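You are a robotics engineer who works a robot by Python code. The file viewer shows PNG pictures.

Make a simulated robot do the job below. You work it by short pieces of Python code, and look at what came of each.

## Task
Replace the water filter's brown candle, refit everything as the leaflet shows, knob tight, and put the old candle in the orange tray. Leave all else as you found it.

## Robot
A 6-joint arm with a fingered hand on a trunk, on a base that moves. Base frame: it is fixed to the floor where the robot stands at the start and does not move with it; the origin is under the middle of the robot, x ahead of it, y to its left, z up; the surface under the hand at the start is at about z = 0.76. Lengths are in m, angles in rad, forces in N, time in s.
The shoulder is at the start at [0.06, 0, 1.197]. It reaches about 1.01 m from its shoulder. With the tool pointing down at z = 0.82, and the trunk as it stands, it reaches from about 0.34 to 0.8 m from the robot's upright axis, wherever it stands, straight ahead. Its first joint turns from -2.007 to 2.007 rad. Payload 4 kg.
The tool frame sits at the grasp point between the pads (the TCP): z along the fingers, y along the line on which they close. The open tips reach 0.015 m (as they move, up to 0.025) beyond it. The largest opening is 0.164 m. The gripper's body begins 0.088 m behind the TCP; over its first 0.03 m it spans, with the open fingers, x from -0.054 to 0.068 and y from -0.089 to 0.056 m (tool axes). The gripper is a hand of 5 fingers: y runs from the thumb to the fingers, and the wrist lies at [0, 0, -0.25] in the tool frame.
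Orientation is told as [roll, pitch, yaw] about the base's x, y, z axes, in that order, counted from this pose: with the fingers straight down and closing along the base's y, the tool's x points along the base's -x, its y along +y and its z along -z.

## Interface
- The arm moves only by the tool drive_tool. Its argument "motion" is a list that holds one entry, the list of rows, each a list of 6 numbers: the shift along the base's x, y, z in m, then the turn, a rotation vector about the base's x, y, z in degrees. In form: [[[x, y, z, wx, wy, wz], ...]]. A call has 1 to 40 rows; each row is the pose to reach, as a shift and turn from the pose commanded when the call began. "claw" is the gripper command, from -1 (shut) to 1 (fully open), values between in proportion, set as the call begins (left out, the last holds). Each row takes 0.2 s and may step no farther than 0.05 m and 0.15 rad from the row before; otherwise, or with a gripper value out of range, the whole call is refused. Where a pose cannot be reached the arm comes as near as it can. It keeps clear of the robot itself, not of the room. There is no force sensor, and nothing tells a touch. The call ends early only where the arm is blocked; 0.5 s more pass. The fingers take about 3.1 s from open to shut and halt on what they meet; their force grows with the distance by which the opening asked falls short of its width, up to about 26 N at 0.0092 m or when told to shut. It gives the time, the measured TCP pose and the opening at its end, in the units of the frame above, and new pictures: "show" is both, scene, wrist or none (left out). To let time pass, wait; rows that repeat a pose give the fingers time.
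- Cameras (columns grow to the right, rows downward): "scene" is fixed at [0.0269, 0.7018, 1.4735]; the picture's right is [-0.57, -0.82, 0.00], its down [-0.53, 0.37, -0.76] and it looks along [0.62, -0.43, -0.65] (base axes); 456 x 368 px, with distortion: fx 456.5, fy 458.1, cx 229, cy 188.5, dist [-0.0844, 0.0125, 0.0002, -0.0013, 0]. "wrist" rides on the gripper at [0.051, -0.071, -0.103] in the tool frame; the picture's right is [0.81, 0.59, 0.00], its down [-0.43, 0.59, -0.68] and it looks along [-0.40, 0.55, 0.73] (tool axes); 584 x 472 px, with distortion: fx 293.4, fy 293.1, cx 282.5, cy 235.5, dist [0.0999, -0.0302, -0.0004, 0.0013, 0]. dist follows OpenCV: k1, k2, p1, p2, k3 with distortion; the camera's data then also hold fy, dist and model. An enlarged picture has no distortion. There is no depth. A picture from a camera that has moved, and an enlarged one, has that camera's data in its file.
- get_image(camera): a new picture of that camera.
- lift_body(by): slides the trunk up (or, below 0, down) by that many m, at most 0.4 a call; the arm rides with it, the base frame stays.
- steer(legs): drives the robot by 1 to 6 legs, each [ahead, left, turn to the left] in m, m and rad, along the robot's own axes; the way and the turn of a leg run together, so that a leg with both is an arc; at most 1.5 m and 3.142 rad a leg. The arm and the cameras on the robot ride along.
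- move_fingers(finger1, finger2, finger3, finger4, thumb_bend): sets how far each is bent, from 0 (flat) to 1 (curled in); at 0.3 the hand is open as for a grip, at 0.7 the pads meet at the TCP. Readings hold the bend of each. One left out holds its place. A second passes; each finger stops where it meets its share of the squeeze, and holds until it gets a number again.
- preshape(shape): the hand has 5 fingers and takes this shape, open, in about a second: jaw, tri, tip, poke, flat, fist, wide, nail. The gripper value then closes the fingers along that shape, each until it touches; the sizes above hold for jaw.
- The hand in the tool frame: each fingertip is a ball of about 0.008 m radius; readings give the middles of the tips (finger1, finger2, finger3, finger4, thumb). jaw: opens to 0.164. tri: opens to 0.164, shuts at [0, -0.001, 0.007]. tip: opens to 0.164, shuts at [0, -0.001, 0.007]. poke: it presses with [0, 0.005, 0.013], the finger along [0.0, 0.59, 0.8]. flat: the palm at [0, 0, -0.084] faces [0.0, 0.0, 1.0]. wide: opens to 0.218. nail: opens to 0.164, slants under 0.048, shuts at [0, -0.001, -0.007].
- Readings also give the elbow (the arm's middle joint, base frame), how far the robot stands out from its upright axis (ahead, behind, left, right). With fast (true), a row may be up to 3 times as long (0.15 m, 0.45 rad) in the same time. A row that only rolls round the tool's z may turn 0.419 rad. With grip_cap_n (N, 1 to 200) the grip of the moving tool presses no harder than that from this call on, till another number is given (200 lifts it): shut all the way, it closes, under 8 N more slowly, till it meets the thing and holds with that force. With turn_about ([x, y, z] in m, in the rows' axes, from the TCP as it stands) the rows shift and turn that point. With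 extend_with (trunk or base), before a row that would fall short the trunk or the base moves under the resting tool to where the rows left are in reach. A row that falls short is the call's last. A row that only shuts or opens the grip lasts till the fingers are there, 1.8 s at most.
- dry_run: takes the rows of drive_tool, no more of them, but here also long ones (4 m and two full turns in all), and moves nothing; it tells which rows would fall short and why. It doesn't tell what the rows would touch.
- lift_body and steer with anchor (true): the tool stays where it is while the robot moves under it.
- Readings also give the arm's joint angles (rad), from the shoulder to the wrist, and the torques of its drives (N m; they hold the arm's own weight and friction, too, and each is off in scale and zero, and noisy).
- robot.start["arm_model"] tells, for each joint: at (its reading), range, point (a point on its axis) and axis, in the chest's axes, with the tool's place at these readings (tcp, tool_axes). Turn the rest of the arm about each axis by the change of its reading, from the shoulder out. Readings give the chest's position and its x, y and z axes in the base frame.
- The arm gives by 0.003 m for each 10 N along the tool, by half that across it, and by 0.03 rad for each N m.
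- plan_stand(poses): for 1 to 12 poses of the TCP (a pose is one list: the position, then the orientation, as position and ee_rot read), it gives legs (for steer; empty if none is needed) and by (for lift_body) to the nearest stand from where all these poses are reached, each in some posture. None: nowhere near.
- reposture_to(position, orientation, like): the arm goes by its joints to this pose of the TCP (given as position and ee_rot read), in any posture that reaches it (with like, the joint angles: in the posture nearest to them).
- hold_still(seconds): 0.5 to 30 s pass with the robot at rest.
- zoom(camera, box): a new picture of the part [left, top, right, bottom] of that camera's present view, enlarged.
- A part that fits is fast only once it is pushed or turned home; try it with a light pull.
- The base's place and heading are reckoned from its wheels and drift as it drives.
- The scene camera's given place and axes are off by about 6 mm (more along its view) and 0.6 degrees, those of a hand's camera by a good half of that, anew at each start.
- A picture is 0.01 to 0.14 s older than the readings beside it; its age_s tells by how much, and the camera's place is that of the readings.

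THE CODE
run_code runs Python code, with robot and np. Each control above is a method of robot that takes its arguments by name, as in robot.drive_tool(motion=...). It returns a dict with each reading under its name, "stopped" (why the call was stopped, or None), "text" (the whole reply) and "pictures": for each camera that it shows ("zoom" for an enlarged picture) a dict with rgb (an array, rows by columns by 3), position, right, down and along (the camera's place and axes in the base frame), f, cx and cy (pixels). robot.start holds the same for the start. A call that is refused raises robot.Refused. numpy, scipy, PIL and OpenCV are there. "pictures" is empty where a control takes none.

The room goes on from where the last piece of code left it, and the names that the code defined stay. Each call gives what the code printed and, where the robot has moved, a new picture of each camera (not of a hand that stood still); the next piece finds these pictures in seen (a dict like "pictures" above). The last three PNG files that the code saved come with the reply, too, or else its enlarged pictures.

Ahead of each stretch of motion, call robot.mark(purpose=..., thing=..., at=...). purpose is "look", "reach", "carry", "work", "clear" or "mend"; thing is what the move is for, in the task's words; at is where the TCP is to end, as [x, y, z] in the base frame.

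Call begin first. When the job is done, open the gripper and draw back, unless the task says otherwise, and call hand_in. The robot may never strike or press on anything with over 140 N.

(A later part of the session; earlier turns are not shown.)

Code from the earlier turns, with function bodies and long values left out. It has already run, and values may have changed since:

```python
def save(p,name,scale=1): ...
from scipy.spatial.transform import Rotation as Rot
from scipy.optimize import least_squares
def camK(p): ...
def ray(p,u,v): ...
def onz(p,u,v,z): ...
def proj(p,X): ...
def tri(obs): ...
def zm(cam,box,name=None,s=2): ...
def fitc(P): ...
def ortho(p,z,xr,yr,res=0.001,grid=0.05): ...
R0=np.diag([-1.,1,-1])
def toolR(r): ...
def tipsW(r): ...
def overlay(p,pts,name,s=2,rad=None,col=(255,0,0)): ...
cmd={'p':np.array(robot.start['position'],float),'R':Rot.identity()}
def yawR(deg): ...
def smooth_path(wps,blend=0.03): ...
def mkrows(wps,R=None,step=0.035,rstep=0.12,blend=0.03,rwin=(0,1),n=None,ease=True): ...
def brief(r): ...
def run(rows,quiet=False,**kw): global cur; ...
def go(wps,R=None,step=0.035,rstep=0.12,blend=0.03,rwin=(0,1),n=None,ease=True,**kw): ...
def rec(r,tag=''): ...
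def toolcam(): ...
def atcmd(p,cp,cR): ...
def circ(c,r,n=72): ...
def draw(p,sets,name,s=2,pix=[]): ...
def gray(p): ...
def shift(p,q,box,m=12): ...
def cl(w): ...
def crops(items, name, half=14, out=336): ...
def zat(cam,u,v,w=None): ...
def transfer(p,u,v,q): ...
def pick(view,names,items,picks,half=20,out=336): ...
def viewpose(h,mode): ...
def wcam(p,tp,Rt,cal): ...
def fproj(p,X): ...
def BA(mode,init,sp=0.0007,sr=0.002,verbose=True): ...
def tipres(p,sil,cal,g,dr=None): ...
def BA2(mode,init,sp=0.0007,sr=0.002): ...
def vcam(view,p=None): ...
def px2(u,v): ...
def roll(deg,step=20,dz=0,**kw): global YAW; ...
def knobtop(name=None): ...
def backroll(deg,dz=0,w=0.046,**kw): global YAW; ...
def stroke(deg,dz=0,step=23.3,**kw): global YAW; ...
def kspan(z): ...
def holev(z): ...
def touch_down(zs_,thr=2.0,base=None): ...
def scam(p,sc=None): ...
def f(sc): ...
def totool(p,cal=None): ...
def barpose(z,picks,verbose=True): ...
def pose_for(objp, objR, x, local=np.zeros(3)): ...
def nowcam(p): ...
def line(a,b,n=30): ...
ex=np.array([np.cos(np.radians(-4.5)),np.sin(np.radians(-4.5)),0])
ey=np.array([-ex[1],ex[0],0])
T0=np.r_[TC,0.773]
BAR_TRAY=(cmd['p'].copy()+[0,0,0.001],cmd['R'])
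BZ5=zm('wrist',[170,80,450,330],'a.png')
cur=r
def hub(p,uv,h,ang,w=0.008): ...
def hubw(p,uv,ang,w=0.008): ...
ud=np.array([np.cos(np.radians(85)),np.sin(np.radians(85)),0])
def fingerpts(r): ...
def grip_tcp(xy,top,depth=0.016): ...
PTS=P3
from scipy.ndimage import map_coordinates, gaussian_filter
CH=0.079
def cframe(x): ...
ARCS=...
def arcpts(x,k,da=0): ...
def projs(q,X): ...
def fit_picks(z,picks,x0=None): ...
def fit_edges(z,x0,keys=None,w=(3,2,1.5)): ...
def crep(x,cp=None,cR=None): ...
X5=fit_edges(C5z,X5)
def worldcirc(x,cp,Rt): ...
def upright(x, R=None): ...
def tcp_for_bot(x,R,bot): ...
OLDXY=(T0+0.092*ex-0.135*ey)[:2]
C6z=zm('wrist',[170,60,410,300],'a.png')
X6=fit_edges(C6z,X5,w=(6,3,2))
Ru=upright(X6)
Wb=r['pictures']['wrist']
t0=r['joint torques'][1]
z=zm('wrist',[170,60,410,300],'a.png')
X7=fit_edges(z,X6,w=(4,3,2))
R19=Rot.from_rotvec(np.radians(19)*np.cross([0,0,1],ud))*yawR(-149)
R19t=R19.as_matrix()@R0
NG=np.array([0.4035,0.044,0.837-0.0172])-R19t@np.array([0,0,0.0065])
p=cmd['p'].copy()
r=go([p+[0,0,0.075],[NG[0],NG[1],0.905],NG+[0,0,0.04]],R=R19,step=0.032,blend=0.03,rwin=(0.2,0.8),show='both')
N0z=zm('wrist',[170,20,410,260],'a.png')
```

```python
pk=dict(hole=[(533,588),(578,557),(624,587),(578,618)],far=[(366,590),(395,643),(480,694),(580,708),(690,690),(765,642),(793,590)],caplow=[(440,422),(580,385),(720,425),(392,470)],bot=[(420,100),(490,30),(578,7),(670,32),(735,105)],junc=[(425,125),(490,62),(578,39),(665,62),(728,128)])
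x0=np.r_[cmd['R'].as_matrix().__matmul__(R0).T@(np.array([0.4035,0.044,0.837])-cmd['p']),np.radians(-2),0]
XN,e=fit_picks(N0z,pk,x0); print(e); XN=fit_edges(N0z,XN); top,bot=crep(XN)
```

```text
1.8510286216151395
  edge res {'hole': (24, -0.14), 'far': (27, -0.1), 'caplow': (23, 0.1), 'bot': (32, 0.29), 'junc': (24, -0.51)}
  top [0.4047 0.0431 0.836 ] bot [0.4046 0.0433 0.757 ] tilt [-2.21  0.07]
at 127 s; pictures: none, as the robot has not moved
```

```python
NG=top-[0,0,0.0172]-R19t@np.array([0,0,0.0065])
r=go([NG],step=0.013,claw=cl(0.066)); assert r['stopped'] is None
r=run([[0]*6]*2,claw=-1,grip_cap_n=10,show='both'); rec(r,'ngrip'); print(r['fingertips'])
N1z=zm('wrist',[170,60,410,300],'a.png')
x0=np.r_[R19t.T@(top-cmd['p']),np.radians(-2),0]
XN1=fit_edges(N1z,x0,w=(6,4,2,1.5)); crep(XN1)
draw(totool(N1z),[arcpts(XN1,k) for k in ARCS],'a.png')
```

```text
t 127.9 pos [0.4051, 0.0432, 0.8268] rot [0.275, -0.196, -2.625] w 0.0645 stop None
  cmd [0.4048 0.0452 0.825 ] [ 0.272 -0.193 -2.627] bend [0.54, 0.54, 0.54, 0.54, 0.54] 
  q [-0.34, 0.665, 0.0, 2.264, -0.728, 0.461, 2.063] 
  tq [1.93, -16.18, 1.99, -3.14, -0.16, 0.06, -0.14]
t 129.2 pos [0.4054, 0.0434, 0.827] rot [0.273, -0.194, -2.625] w 0.0467 stop None
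  cmd [0.4048 0.0452 0.825 ] [ 0.272 -0.193 -2.627] bend [0.58, 0.59, 0.58, 0.58, 0.59] 
  q [-0.339, 0.663, 0.0, 2.264, -0.726, 0.461, 2.059] 
  tq [2.11, -15.14, 1.8, -3.67, -0.11, 0.17, -0.26]
[[0.031, -0.0099, 0.0062], [0.018, 0.0237, 0.0057], [-0.0173, 0.0268, 0.0066], [-0.0298, -0.0101, 0.0068], [0.0, -0.0318, 0.0076]]
  edge res {'hole': (8, -0.03), 'far': (16, -0.06), 'caplow': (6, -0.05), 'bot': (16, 0.25), 'junc': (19, 0.01)}
  top [0.4038 0.0452 0.8382] bot [0.4065 0.0428 0.7593] tilt [-0.45 -2.13]
at 129 s; pictures: scene, wrist, a.png
```

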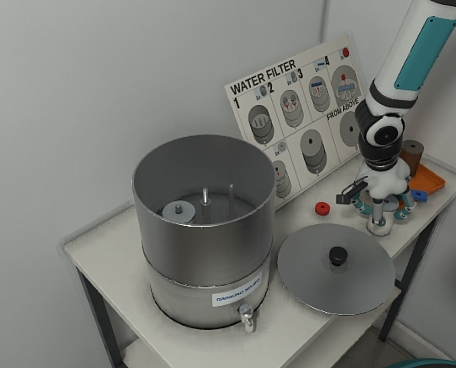

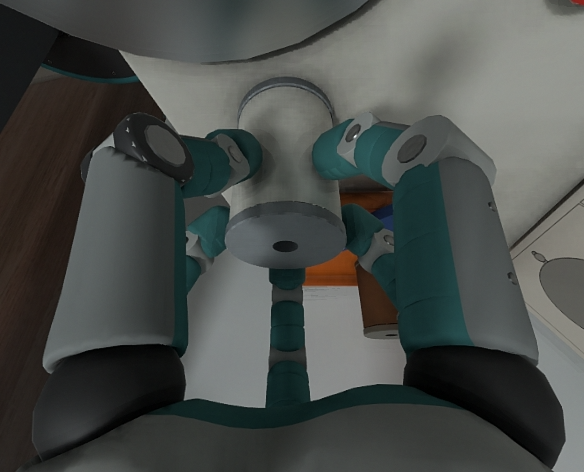

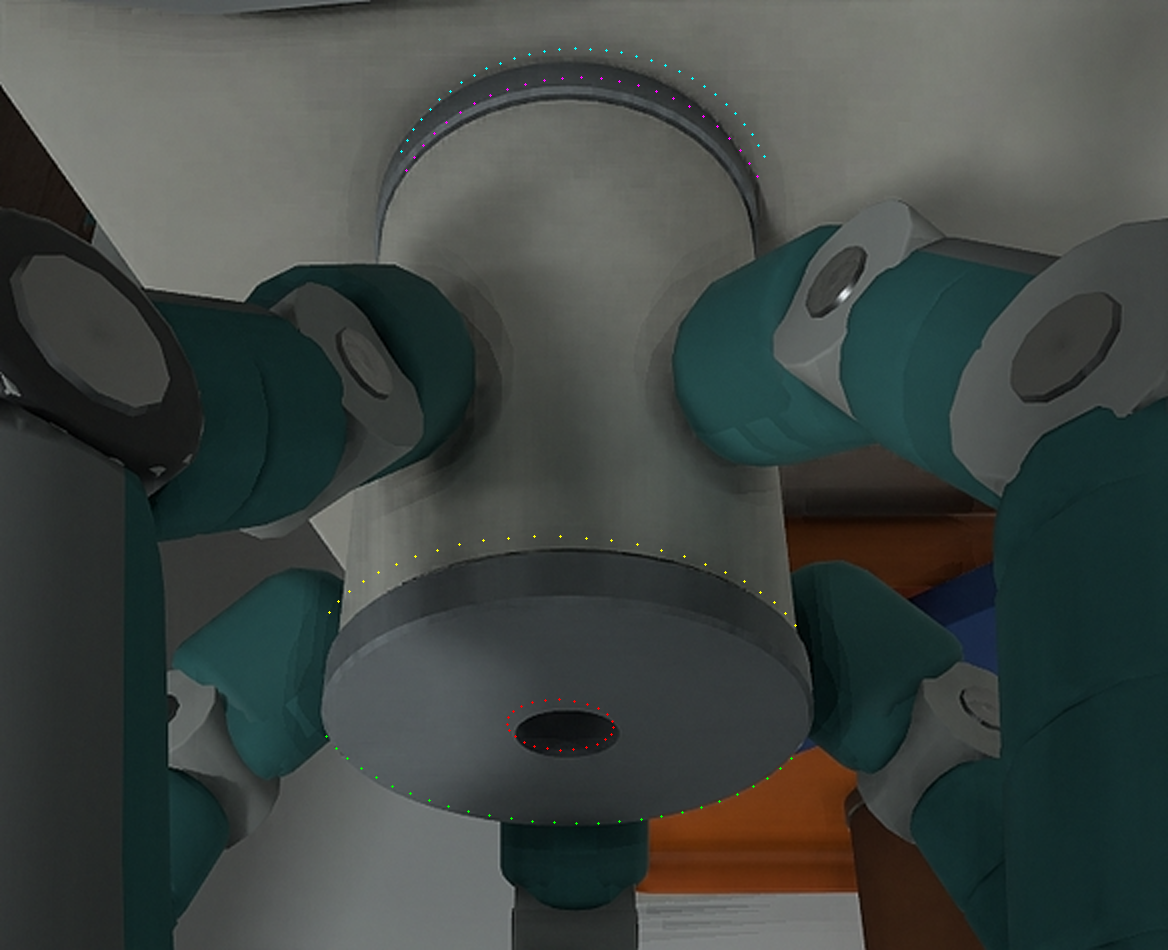

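```python
pk=dict(hole=[(515,733),(567,709),(619,733),(567,757)],far=[(324,725),(365,775),(460,812),(570,824),(680,812),(770,773),(811,720)],caplow=[(430,575),(570,549),(710,573),(352,622),(785,620)],bot=[(400,150),(475,85),(568,62),(665,86),(735,152)],junc=[(412,172),(485,116),(568,99),(655,116),(725,172)])
XN1,e=fit_picks(N1z,pk); print(e); XN1=fit_edges(N1z,XN1); crep(XN1)
Xe=XN1.copy(); Xe[3]+=np.radians(3.3)
Ru=upright(Xe); POST=PTS['R'].copy(); p=tcp_for_bot(Xe,Ru,POST+[0,0,0.016]); print(p,np.degrees(np.arccos(-(Ru.as_matrix()@R0)[2,2])))
rows=mkrows([(0.407,0.05,1.0),(0.45,0.17,1.106),(p[0],p[1],1.106),p],R=Ru,step=0.04,blend=0.045,rwin=(0.1,0.6))
print(len(rows),robot.dry_run(motion=[rows])['text'][:200])
```

```text
3.026252961442601
  edge res {'hole': (22, 0.12), 'far': (27, -0.18), 'caplow': (25, 0.41), 'bot': (15, 0.11), 'junc': (25, -0.0)}
  top [0.4042 0.0417 0.8373] bot [0.4041 0.0395 0.7583] tilt [-0.42 -0.02]
[0.50244672 0.37511659 1.05997993] 14.123942979553807
19 every row is in reach
fingertips at the last pose, as now bent (base frame): [[0.523, 0.397, 1.049], [0.529, 0.362, 1.058], [0.499, 0.342, 1.064], [0.47, 0.366, 1.057], [0.485, 0.399, 1.049]]
at 129 s; pictures: scene, wrist
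```

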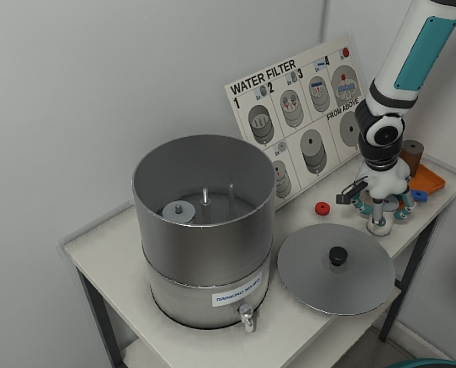

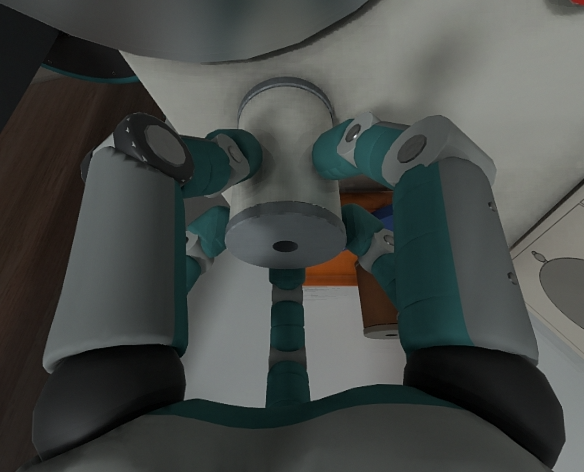

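```python
Xe=XN1.copy(); Xe[3]+=np.radians(2.3)
Ru=upright(Xe); p=tcp_for_bot(Xe,Ru,POST+[0,0,0.016])
robot.mark(purpose='carry',thing='new candle',at=list(p-[0,0,0.109]))
r=go([(0.406,0.048,1.0),(0.45,0.17,1.106),(p[0],p[1],1.106),p],R=Ru,step=0.036,blend=0.04,rwin=(0.1,0.6),show='both'); rec(r,'nover'); print(r['fingertips'])
N2z=zm('wrist',[170,30,410,270],'a.png')
N2s=zm('scene',[185,110,285,215],'b.png')
```

```text
t 134.0 pos [0.5018, 0.3748, 1.0635] rot [0.214, -0.154, -2.616] w 0.0475 stop None
  cmd [0.5024 0.3749 1.0599] [ 0.215 -0.154 -2.617] bend [0.58, 0.59, 0.58, 0.59, 0.58] 
  q [-0.775, 0.653, 0.0, 1.386, -0.175, 1.307, 1.868] 
  tq [1.89, -21.99, 1.73, -9.17, -0.34, 0.02, -0.15]
[[0.0313, -0.0093, 0.0064], [0.018, 0.0237, 0.0057], [-0.0173, 0.0268, 0.0066], [-0.0294, -0.0102, 0.0061], [-0.0001, -0.0304, 0.0066]]
at 134 s; pictures: scene, wrist, a.png, b.png
```

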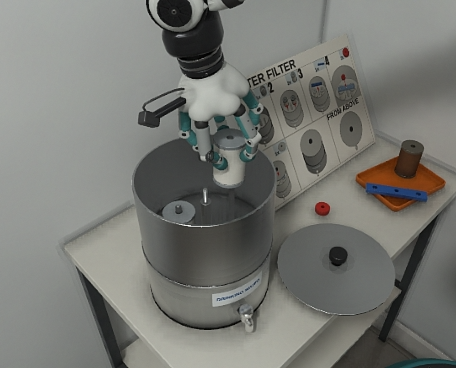

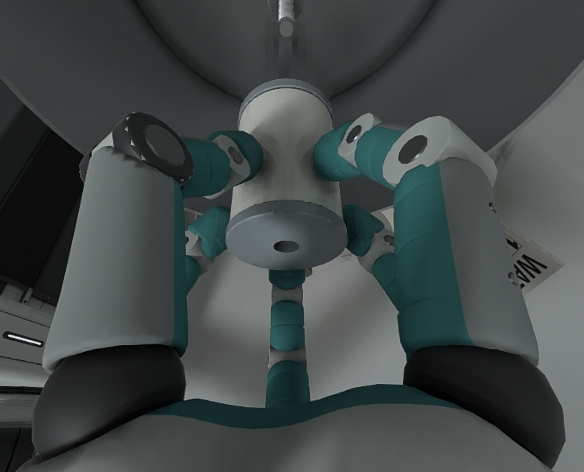

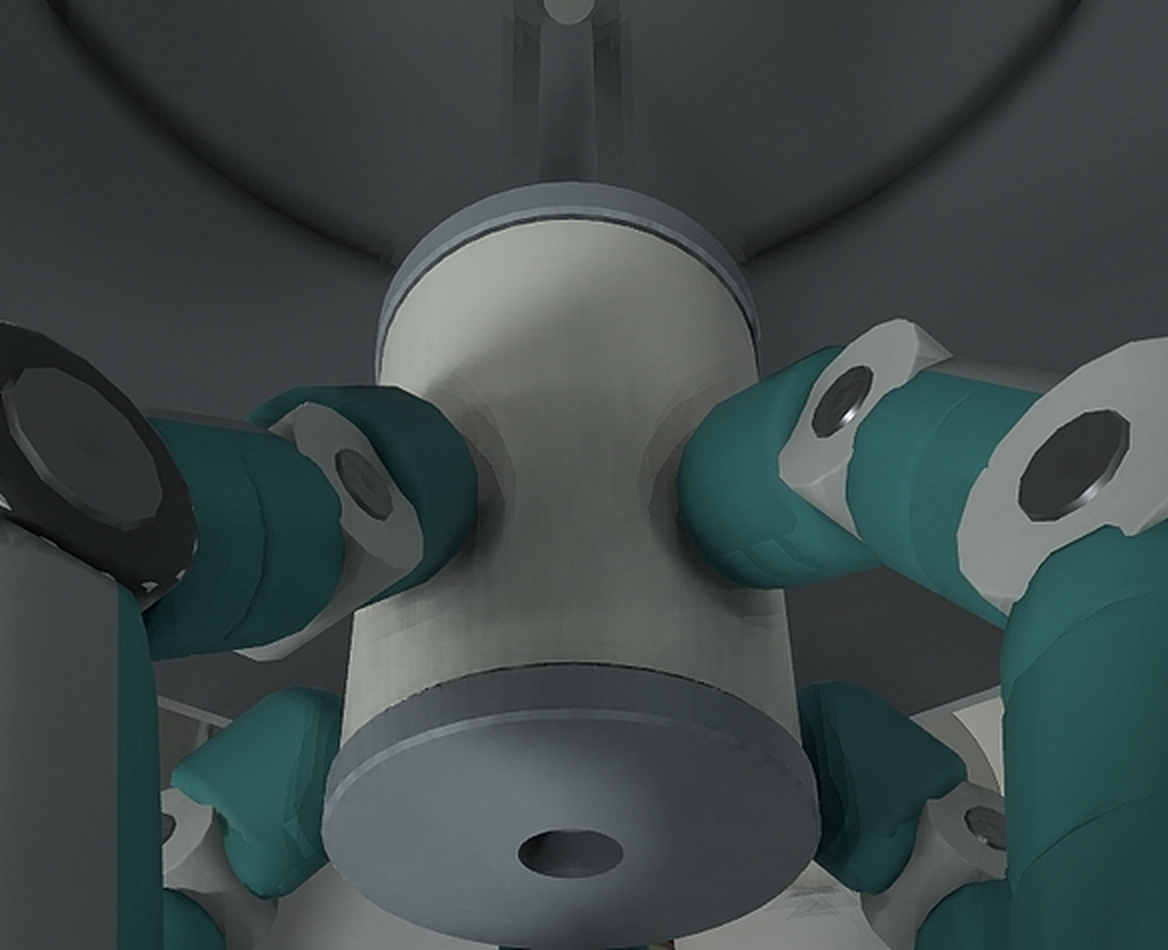

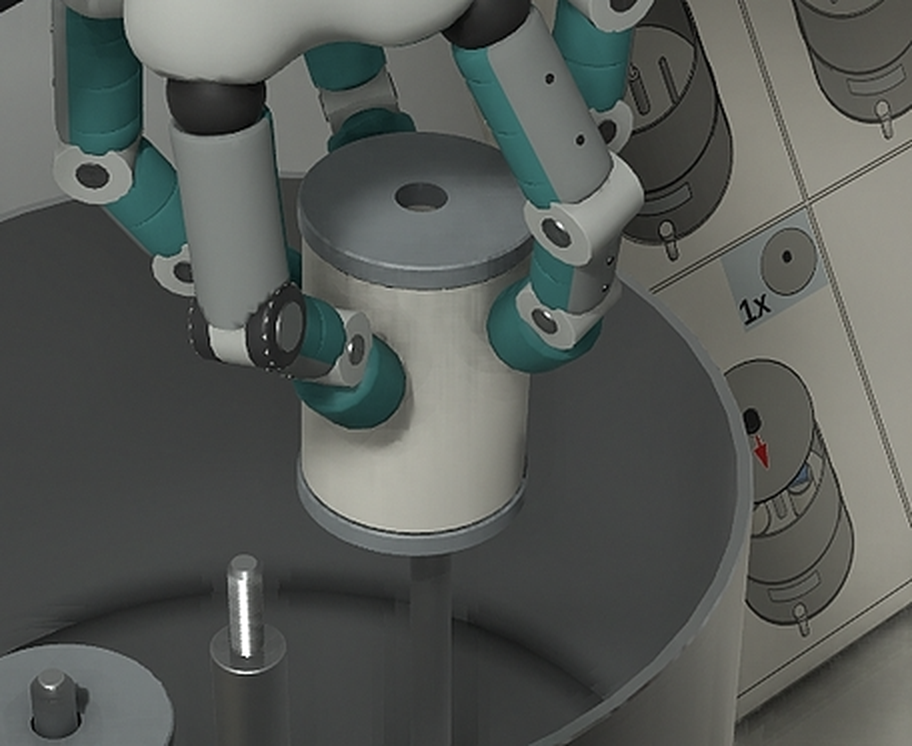

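```python
pk=dict(hole=[(518,853),(571,829),(623,853),(571,878)],far=[(325,845),(365,895),(460,935),(680,936),(775,895),(818,848)],caplow=[(430,690),(571,662),(715,688),(352,738),(792,738)],bot=[(400,272),(475,206),(569,181),(665,206),(737,275)],junc=[(412,294),(485,237),(569,219),(655,237),(727,294)])
XN2,e=fit_picks(N2z,pk); print(e); crep(XN2); XN2=fit_edges(N2z,XN2); crep(XN2)
XN2b=fit_edges(N2z,XN2,keys=['hole','far','caplow','bot']); crep(XN2b)
draw(totool(N2z),[arcpts(XN2b,k) for k in ARCS],'a.png')
def scene_candle(z,top,bot,keys=('hole','far','caplow','bot'),w=(4,2.5,1.5),skip=None):
    q=scam(z); im=gaussian_filter(np.sqrt(z['rgb'].astype(float)),(0.7,0.7,0))
    e1=q['position']-top; e1[2]=0; e1/=np.linalg.norm(e1); e2=np.cross([0,0,1],e1)
    A=dict(hole=(0.00575,0,np.r_[0:360:15]),far=(0.0267,0.0002,np.r_[150:265:6]),caplow=(0.027,0.005,np.r_[-55:45:5]),bot=(0.027,CH-0.0005,np.r_[-80:81:4]))
    def pts(x,k,da=0):
        t=top+x[0]*e2+[0,0,x[1]]; b=bot+x[2]*e2+[0,0,x[1]]+x[3]*e1; dn=(b-t)/np.linalg.norm(b-t); a1=e1-dn*(e1@dn); a1/=np.linalg.norm(a1); a2=np.cross(-dn,a1)
        r,zz,a=A[k]; a=np.radians(a+da); return t+r*(np.outer(np.cos(a),a1)+np.outer(np.sin(a),a2))+zz*dn
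    x=np.zeros(4)
    for ww in w:
        E={}
        for k in keys:
            uv=projs(q,pts(x,k)); t=projs(q,pts(x,k,0.5))-uv; n=np.c_[t[:,1],-t[:,0]]; n/=np.linalg.norm(n,axis=1)[:,None]
            s=np.arange(-ww,ww+.01,0.1); Pq=uv[:,None]+n[:,None]*s[None,:,None]
            sm=lambda Pq:np.stack([map_coordinates(im[...,c],[Pq[...,1],Pq[...,0]],order=3,mode='nearest') for c in range(3)],-1)
            g=np.linalg.norm(sm(Pq+0.5*n[:,None])-sm(Pq-0.5*n[:,None]),axis=-1); i=g.argmax(1); ok=(i>0)&(i<len(s)-1)&(g.max(1)>0.12)
            E[k]=(uv+n*s[i][:,None],n,ok)
        f=lambda x:np.concatenate([(((projs(q,pts(x,k))-E[k][0])*E[k][1]).sum(1))[E[k][2]] for k in keys])
        x=least_squares(f,x,x_scale=1e-3,loss='soft_l1',f_scale=0.4).x
    print('  scene corr: top side %.4f  z %.4f  bot side %.4f bot along %.4f'%tuple(x),'e2',np.round(e2,2))
    return x,[pts(x,k) for k in keys],e1,e2
top,bot=crep(XN2b)
xs,pp,e1s,e2s=scene_candle(N2s,top,bot)
draw(scam(N2s),pp+[np.vstack([circ(POST-[0,0,d],0.005,24) for d in (0.0,0.03,0.06)])],'b.png')
print('post',POST)
q=nowcam(cur['pictures']['wrist']); zt_=zat('wrist',287,30); save(zt_,'c.png'); print(proj(nowcam(zt_),PTS['C']))
```

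```text
3.772311347359472
  top [0.5022 0.3707 1.0721] bot [0.5022 0.373  0.9931] tilt [0.21 0.12]
  edge res {'hole': (21, 0.43), 'far': (23, -0.18), 'caplow': (25, 0.29), 'bot': (2, 0.21), 'junc': (25, 0.03)}
  top [0.5022 0.371  1.0723] bot [0.5022 0.3726 0.9933] tilt [0.72 0.06]
  edge res {'hole': (22, 0.03), 'far': (24, -0.19), 'caplow': (25, 0.36), 'bot': (32, 0.03)}
  top [0.5023 0.3719 1.0728] bot [0.5024 0.3743 0.9939] tilt [0.13 0.04]
  top [0.5023 0.3719 1.0728] bot [0.5024 0.3743 0.9939] tilt [0.13 0.04]
  scene corr: top side -0.0007  z 0.0003  bot side -0.0008 bot along 0.0008 e2 [-0.57 -0.82  0.  ]
post [0.50175468 0.37060583 0.97696491]
[[282.31125358 160.48666775]]
at 134 s; pictures: a.png, b.png, c.png
```

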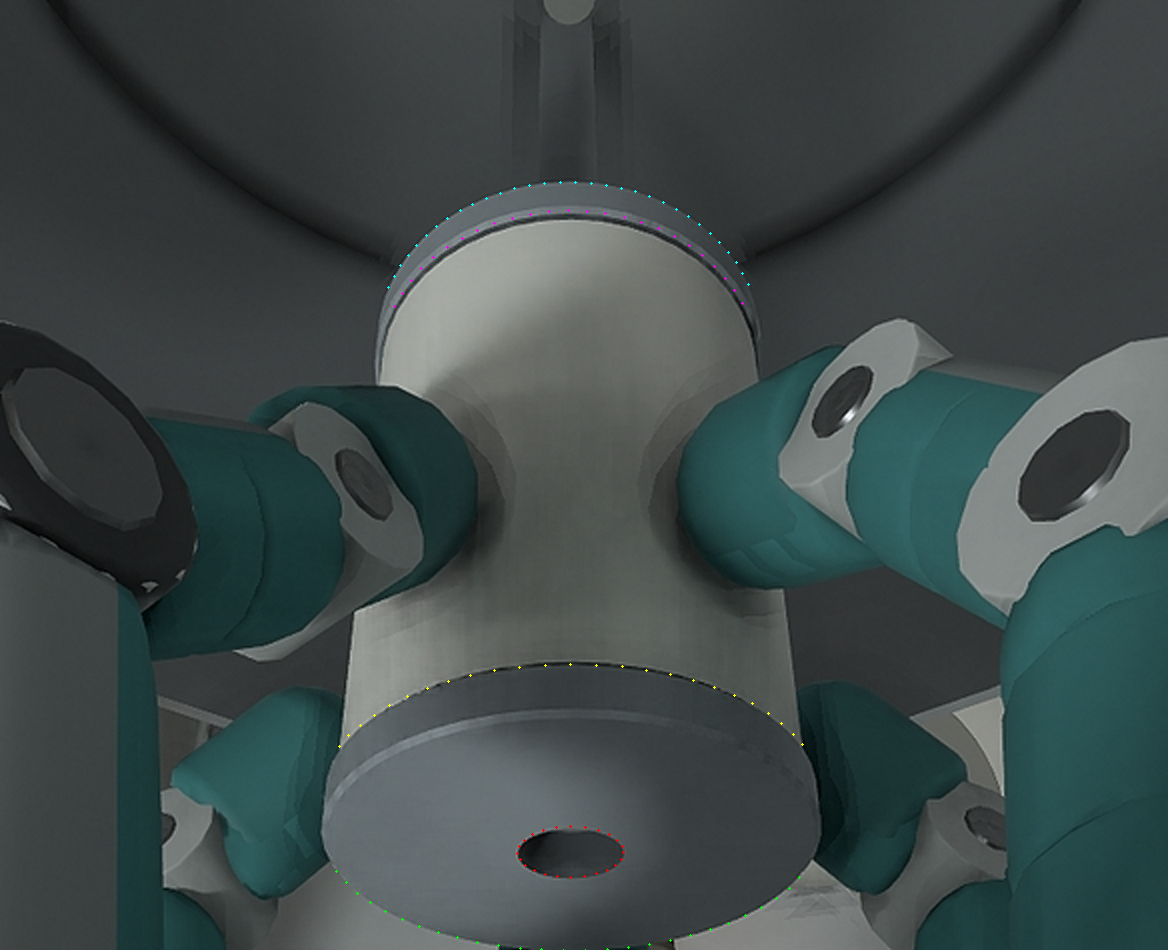

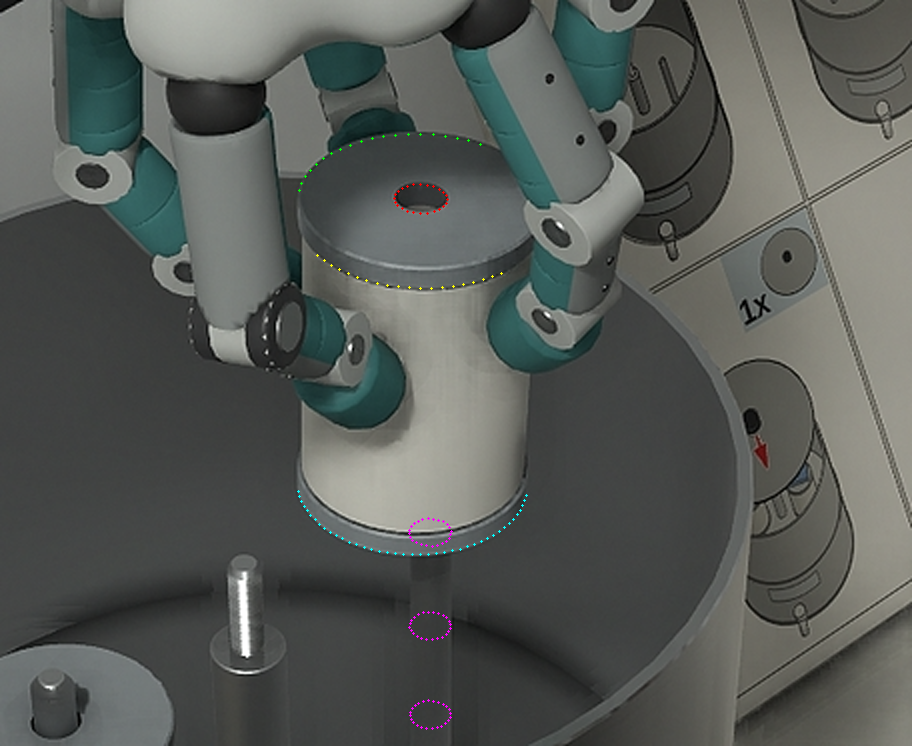

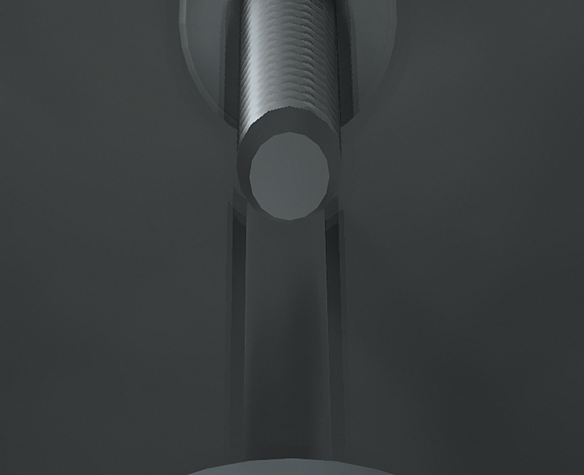

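```python
ARCS.pop('junc',None)
Ru=upright(XN2b); OFF=np.array([0.0004,-0.001,0]); p=tcp_for_bot(XN2b,Ru,POST+[0,0,0.004])+OFF
r=go([p],R=Ru,n=3,show='both'); rec(r,'nover2')
N3z=zm('wrist',[170,50,410,290],'a.png'); N3s=zm('scene',[185,110,285,215])
XN3=fit_edges(N3z,XN2b,w=(4,2.5,1.5)); top,bot=crep(XN3)
xs,pp,e1s,e2s=scene_candle(N3s,top,bot)
draw(scam(N3s),pp+[np.vstack([circ(POST-[0,0,d],0.005,24) for d in (0.0,0.03,0.06)])],'b.png')
zt_=zat('wrist',287,40); draw(nowcam(zt_),[circ(PTS['C'],0.0028,24),np.vstack([circ(POST-[0,0,d],0.005,24) for d in (0.05,0.065)])],'c.png',s=1)
```

```text
t 135.1 pos [0.5018, 0.3711, 1.0478] rot [0.237, -0.172, -2.621] w 0.0473 stop None
  cmd [0.5023 0.3722 1.047 ] [ 0.241 -0.171 -2.621] bend [0.58, 0.59, 0.58, 0.59, 0.58] 
  q [-0.778, 0.681, 0.0, 1.381, -0.192, 1.309, 1.878] 
  tq [2.04, -22.25, 1.71, -9.3, -0.15, 0.33, -0.12]
  edge res {'hole': (22, -0.08), 'far': (26, -0.08), 'caplow': (25, 0.12), 'bot': (32, -0.0)}
  top [0.5023 0.3695 1.0599] bot [0.5022 0.3695 0.9809] tilt [0.13 0.12]
  scene corr: top side -0.0005  z -0.0000  bot side -0.0007 bot along 0.0009 e2 [-0.58 -0.82  0.  ]
at 135 s; pictures: scene, wrist, a.png, b.png, c.png
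```

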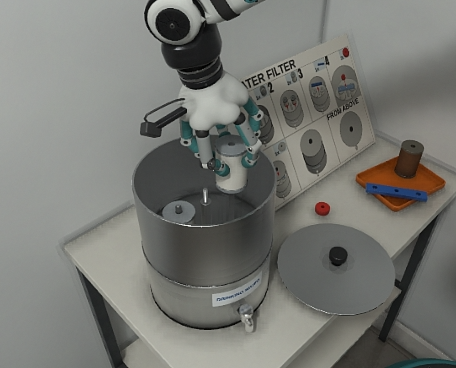

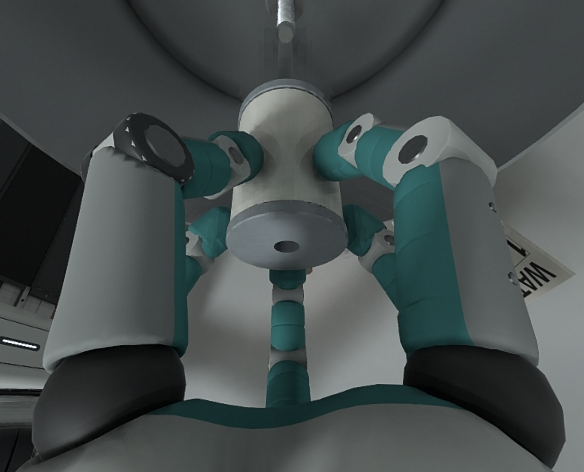

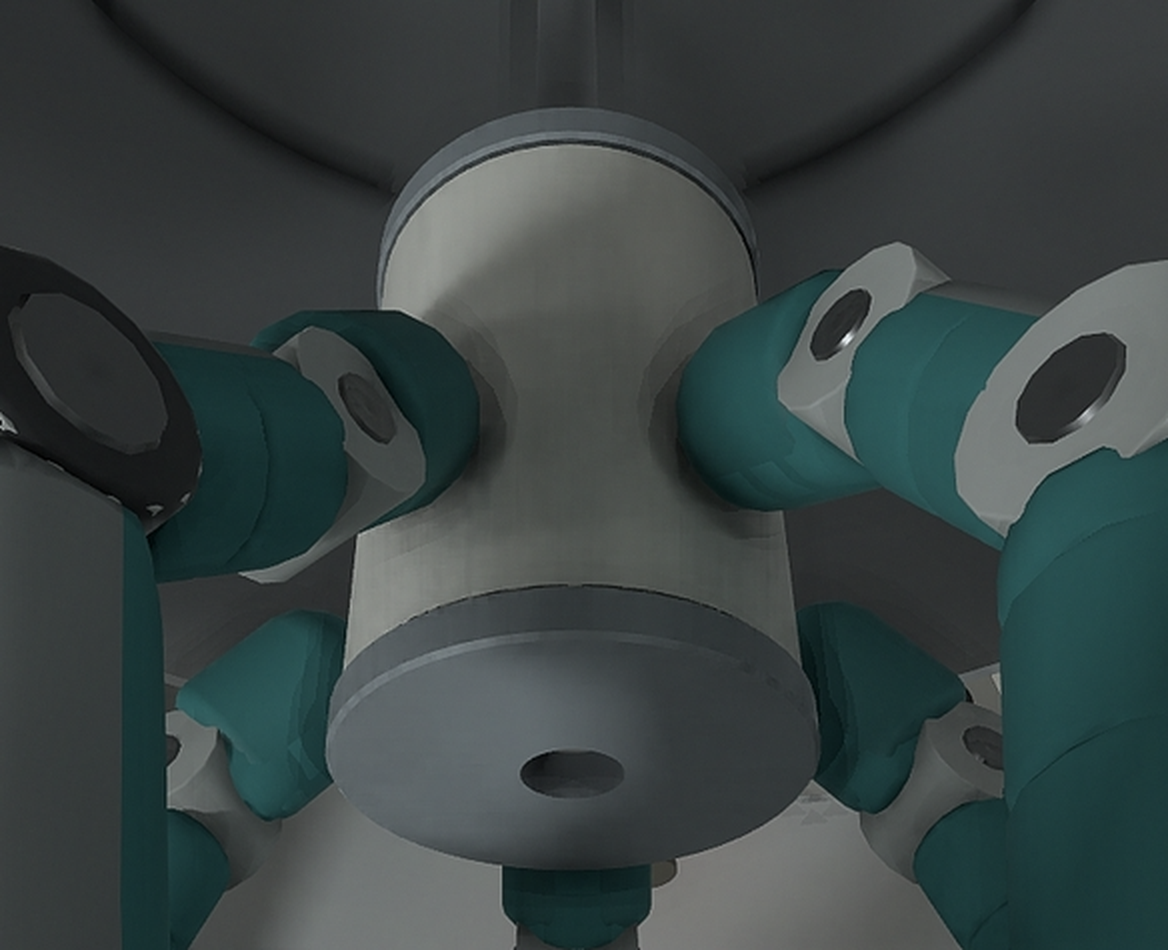

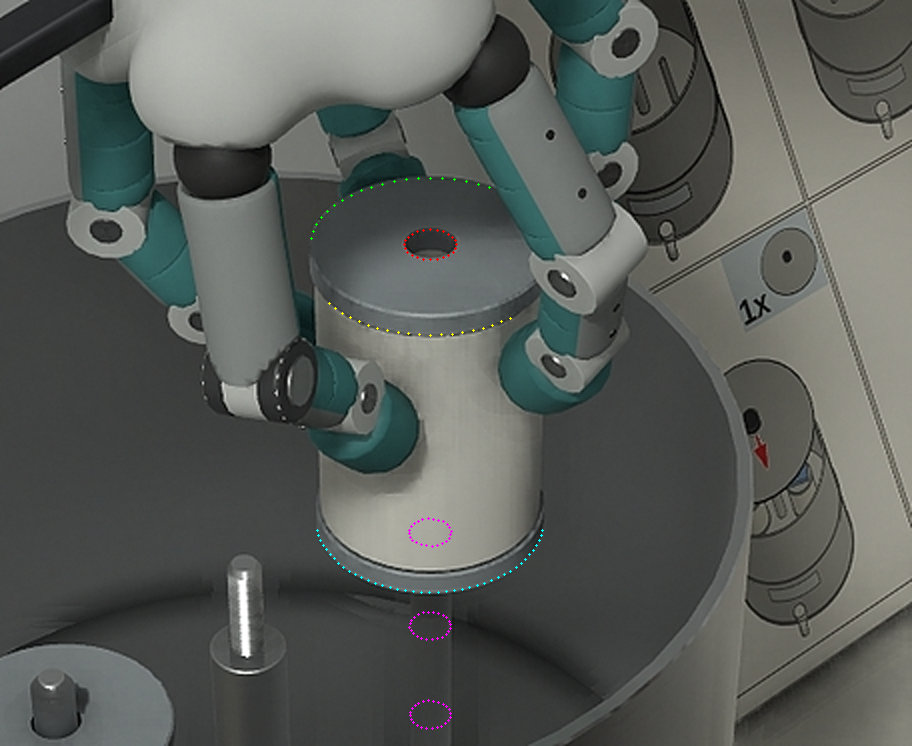

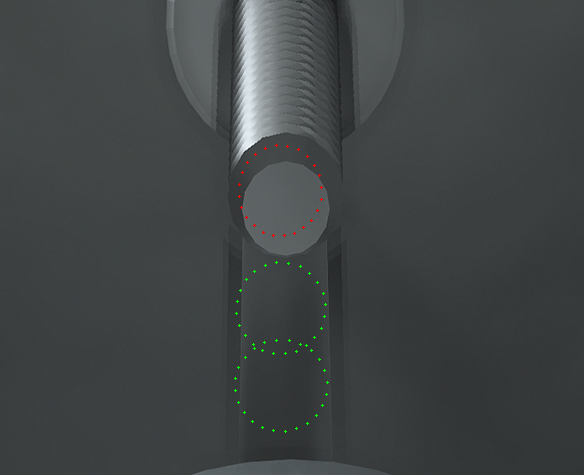

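```python
r=run([[0,0,-d,0,0,0] for d in (0.003,0.006,0.010,0.015,0.021)],show='both'); rec(r,'nin1')
z=zm('wrist',[170,50,410,290],'a.png'); XN4=fit_edges(z,XN3,w=(4,2.5,1.5)); top,bot=crep(XN4)
zs=zm('scene',[185,120,285,225],'b.png')
```

```text
t 136.6 pos [0.5009, 0.3718, 1.0274] rot [0.237, -0.172, -2.621] w 0.0475 stop None
  cmd [0.5023 0.3722 1.026 ] [ 0.241 -0.171 -2.621] bend [0.58, 0.59, 0.58, 0.59, 0.58] 
  q [-0.778, 0.707, 0.0, 1.393, -0.194, 1.272, 1.887] 
  tq [1.25, -22.09, 2.16, -8.65, -0.19, 0.2, -0.19]
  edge res {'hole': (23, -0.16), 'far': (26, -0.15), 'caplow': (25, 0.26), 'bot': (28, 0.04)}
  top [0.5023 0.3695 1.039 ] bot [0.5022 0.3695 0.96  ] tilt [0.17 0.14]
at 137 s; pictures: scene, wrist, a.png, b.png
```

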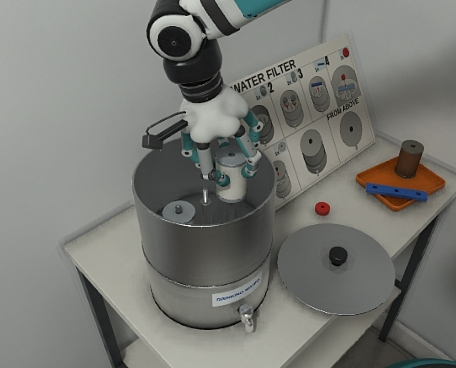

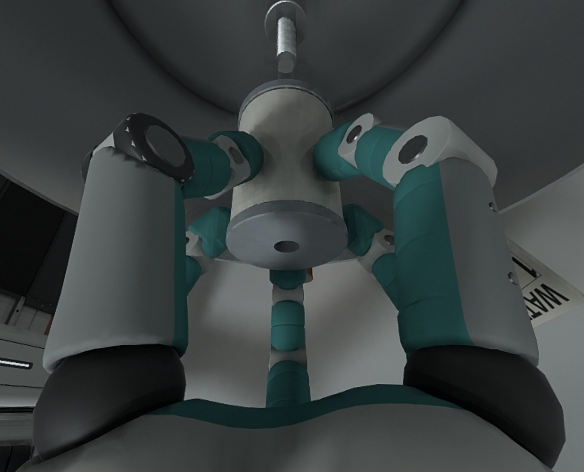

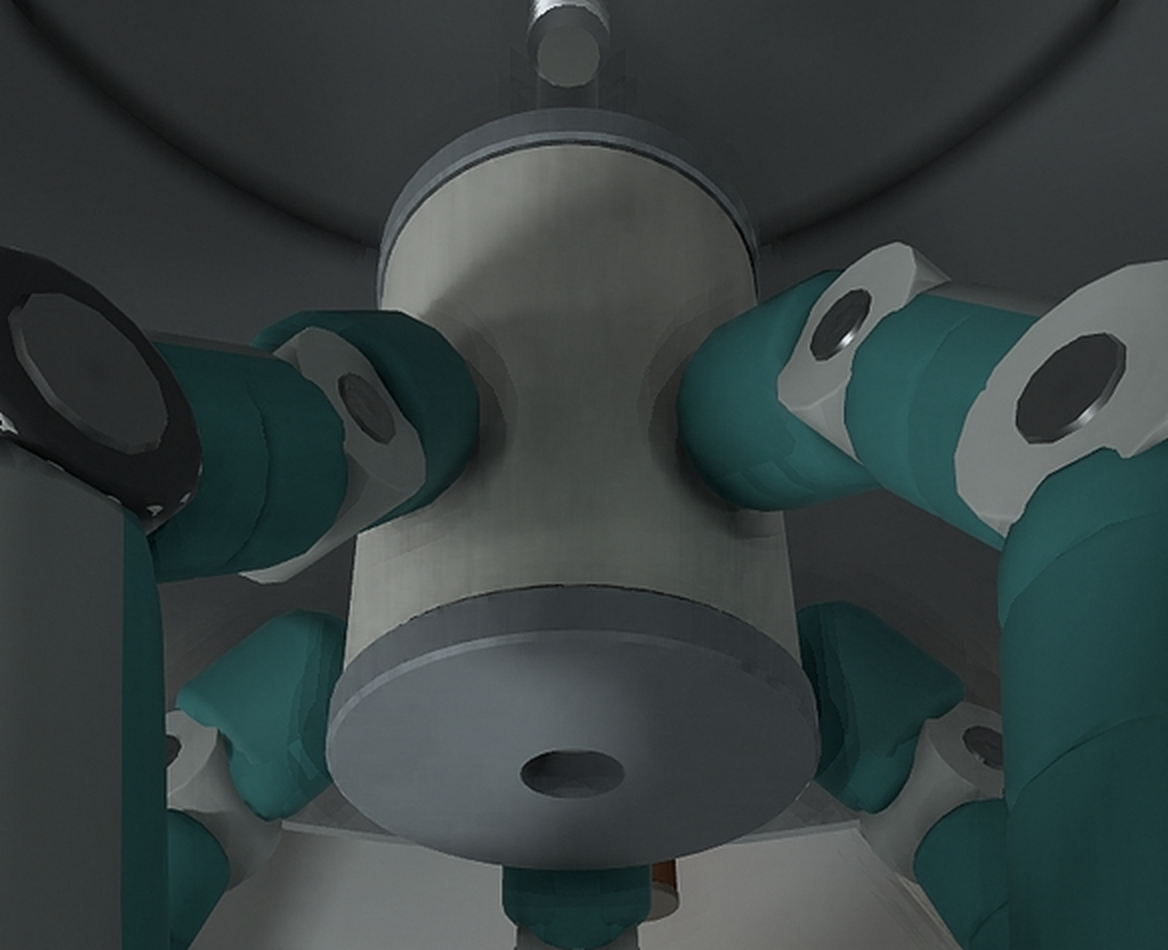

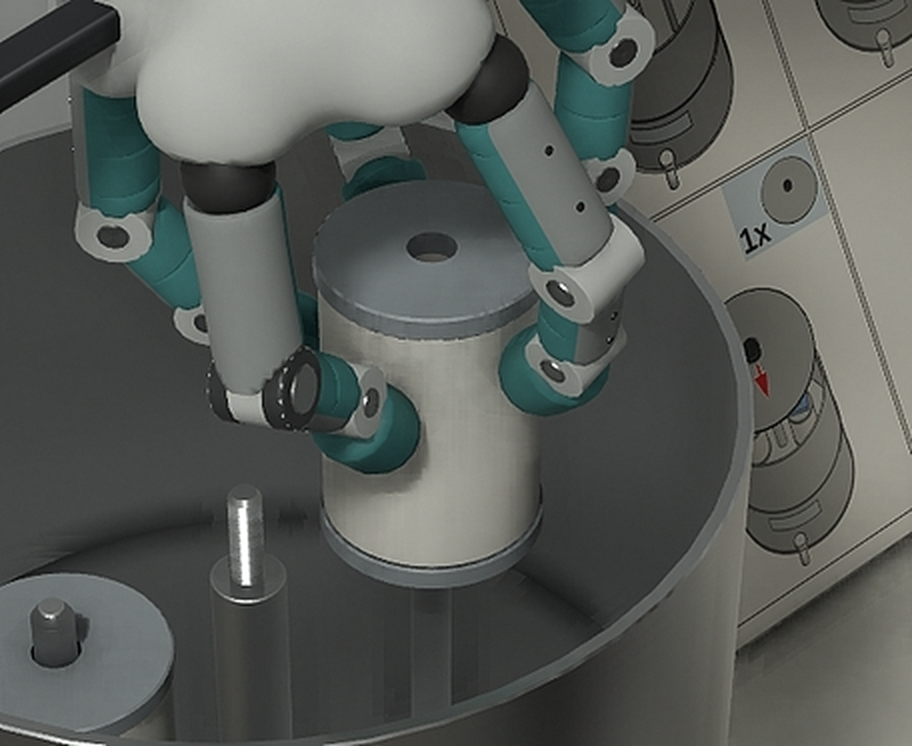

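```python
p=cmd['p'].copy()
r=go([(p[0],p[1],0.953)],step=0.013,show='wrist'); Wb=r['pictures']['wrist']; t0=r['joint torques'][1]
for z_ in (0.9495,0.947):
    r=go([(p[0],p[1],z_)],n=1,quiet=True,show='wrist')
    s1=shift(Wb,r['pictures']['wrist'],(232,210,262,255),6)
    print(z_,r['position'],r['joint torques'],s1)
    if r['joint torques'][1]-t0>3: break
rec(r,'nseat')
z=zm('wrist',[170,50,410,290],'a.png')
zs=zm('scene',[170,120,300,240],'b.png')
```

```text
t 138.6 pos [0.5015, 0.3717, 0.9558] rot [0.237, -0.174, -2.621] w 0.0475 stop None
  cmd [0.5023 0.3722 0.953 ] [ 0.241 -0.171 -2.621] bend [0.59, 0.59, 0.58, 0.59, 0.58] 
  q [-0.778, 0.815, 0.0, 1.408, -0.202, 1.152, 1.913] 
  tq [1.72, -22.96, 2.37, -8.4, -0.4, 0.02, -0.17]
0.9495 [0.5033, 0.3714, 0.9519] [2.09, -23.57, 2.29, -9.76, -0.25, 0.11, -0.22] [-0.78 -0.    0.98]
0.947 [0.5031, 0.3715, 0.9516] [1.37, -19.15, 1.87, -7.45, 0.04, 0.12, -0.25] [-0.81  0.91  0.97]
at 139 s; pictures: scene, wrist, a.png, b.png
```

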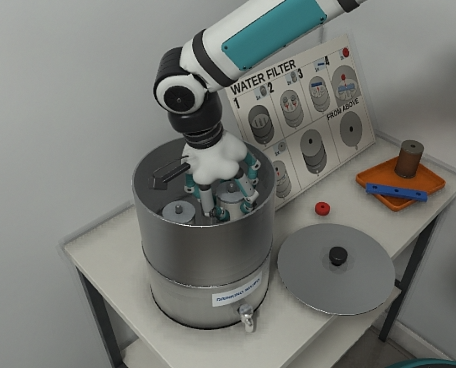

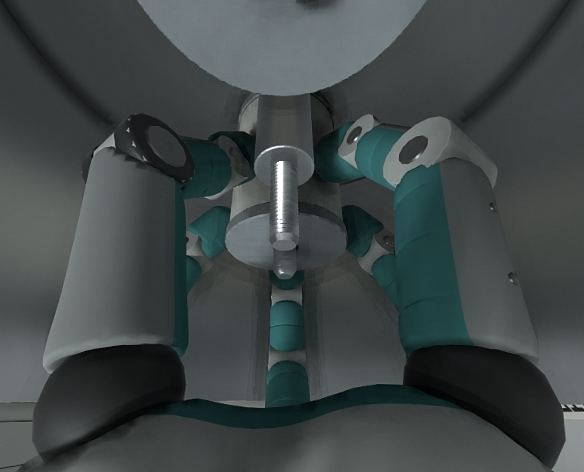

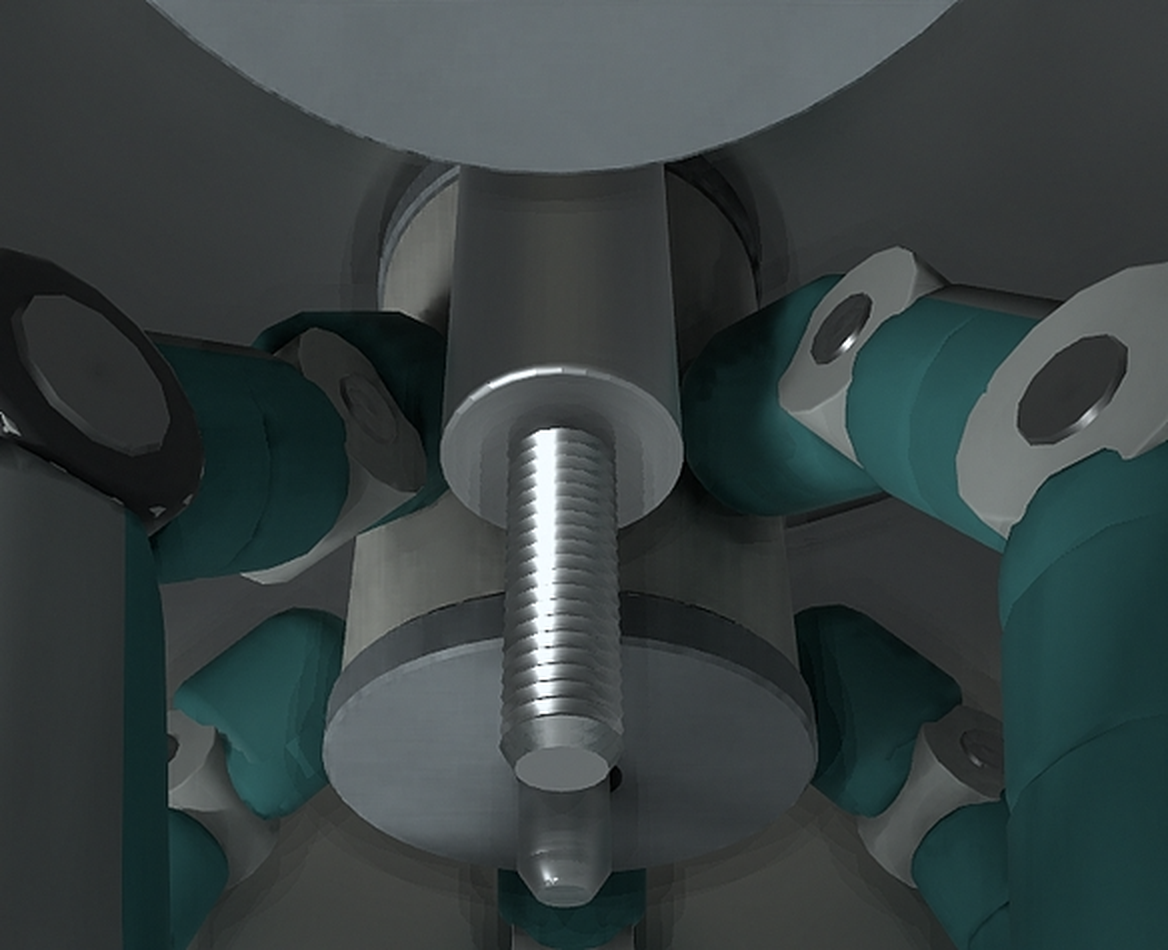

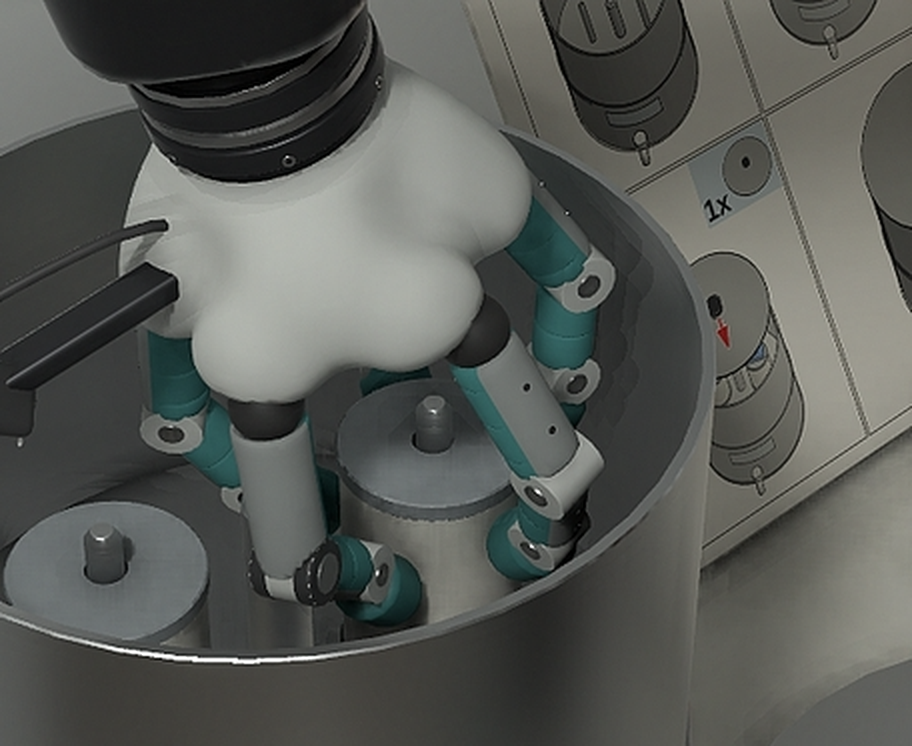

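```python
B5=barpose(BZ5,dict(c1=(1069,113),c2=(1131,302),c3=(206,786),b1=(1031,71),L=(907,321),C=(519,541),R=(232,702)))
Rt=BAR_TRAY[1].as_matrix()@R0; BARW=BAR_TRAY[0]+Rt@B5[:3]; BARWR=Rt@Rot.from_rotvec(B5[3:]).as_matrix(); print(BARW,Rot.from_matrix(BARWR@R0).as_euler('xyz',degrees=True))
robot.mark(purpose='clear',thing='new candle',at=list(cmd['p']+[0,0,0.1]))
r=run([[-0.0005,-0.0005,0.0015,0,0,0],[-0.0005,-0.001,0.0025,0,0,0],[-0.0005,-0.001,0.0025,0,0,0]],claw=cl(0.0655),quiet=True); print(r['fingertips'])
p=cmd['p'].copy()
r=go([p+[0,0,0.045]],step=0.016,quiet=True)
BY=Rot.from_matrix(BARWR@R0).as_euler('xyz',degrees=True)[2]
BG=np.r_[BARW[:2],BARW[2]-0.0039+0.0065]
robot.mark(purpose='reach',thing='blue bar',at=list(BG))
r=go([(p[0],p[1],1.08),(0.48,0.2,1.08),(BG[0],BG[1],0.96),(BG[0],BG[1],0.89)],R=yawR(BY),step=0.042,blend=0.05,rwin=(0.12,0.7),quiet=True); YAW=BY
r=robot.move_fingers(finger1=0.32,finger4=0.32,finger2=0.575,finger3=0.575,thumb_bend=0.605); cur=r; brief(r); print(r['fingertips']); rec(r,'overbar2')
BZ6=zm('wrist',[170,20,450,270],'a.png')
zs=zm('scene',[150,160,270,240],'b.png')
```

```text
bar in tool [-0.0006  0.0052  0.0018] deg [ 7.17  0.57 -0.98] res 2.48
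[ 0.44881991 -0.0637914   0.784508  ] [ 1.36437420e+00 -7.25792770e-04 -1.39613437e+02]
[[0.0367, -0.0113, 0.0049], [0.0212, 0.03, 0.0068], [-0.0219, 0.0309, 0.007], [-0.0349, -0.011, 0.0066], [0.0001, -0.0388, 0.007]]
t 147.2 pos [0.4487, -0.065, 0.8939] rot [0.0, -0.002, -2.437] w 0.0461 stop None
  cmd [ 0.4488 -0.0638  0.89  ] [ 0.     0.    -2.437] bend [0.43, 0.57, 0.57, 0.43, 0.6] 
  q [0.168, 0.456, 0.0, 2.26, -0.002, 0.428, 0.698] 
  tq [2.07, -14.05, 2.16, -5.09, 0.01, -0.21, -0.28]
[[0.0618, -0.019, 0.0092], [0.0202, 0.0276, 0.0069], [-0.0201, 0.0276, 0.0065], [-0.0607, -0.019, 0.0103], [-0.0001, -0.0296, 0.0076]]
at 147 s; pictures: scene, wrist, a.png, b.png
```

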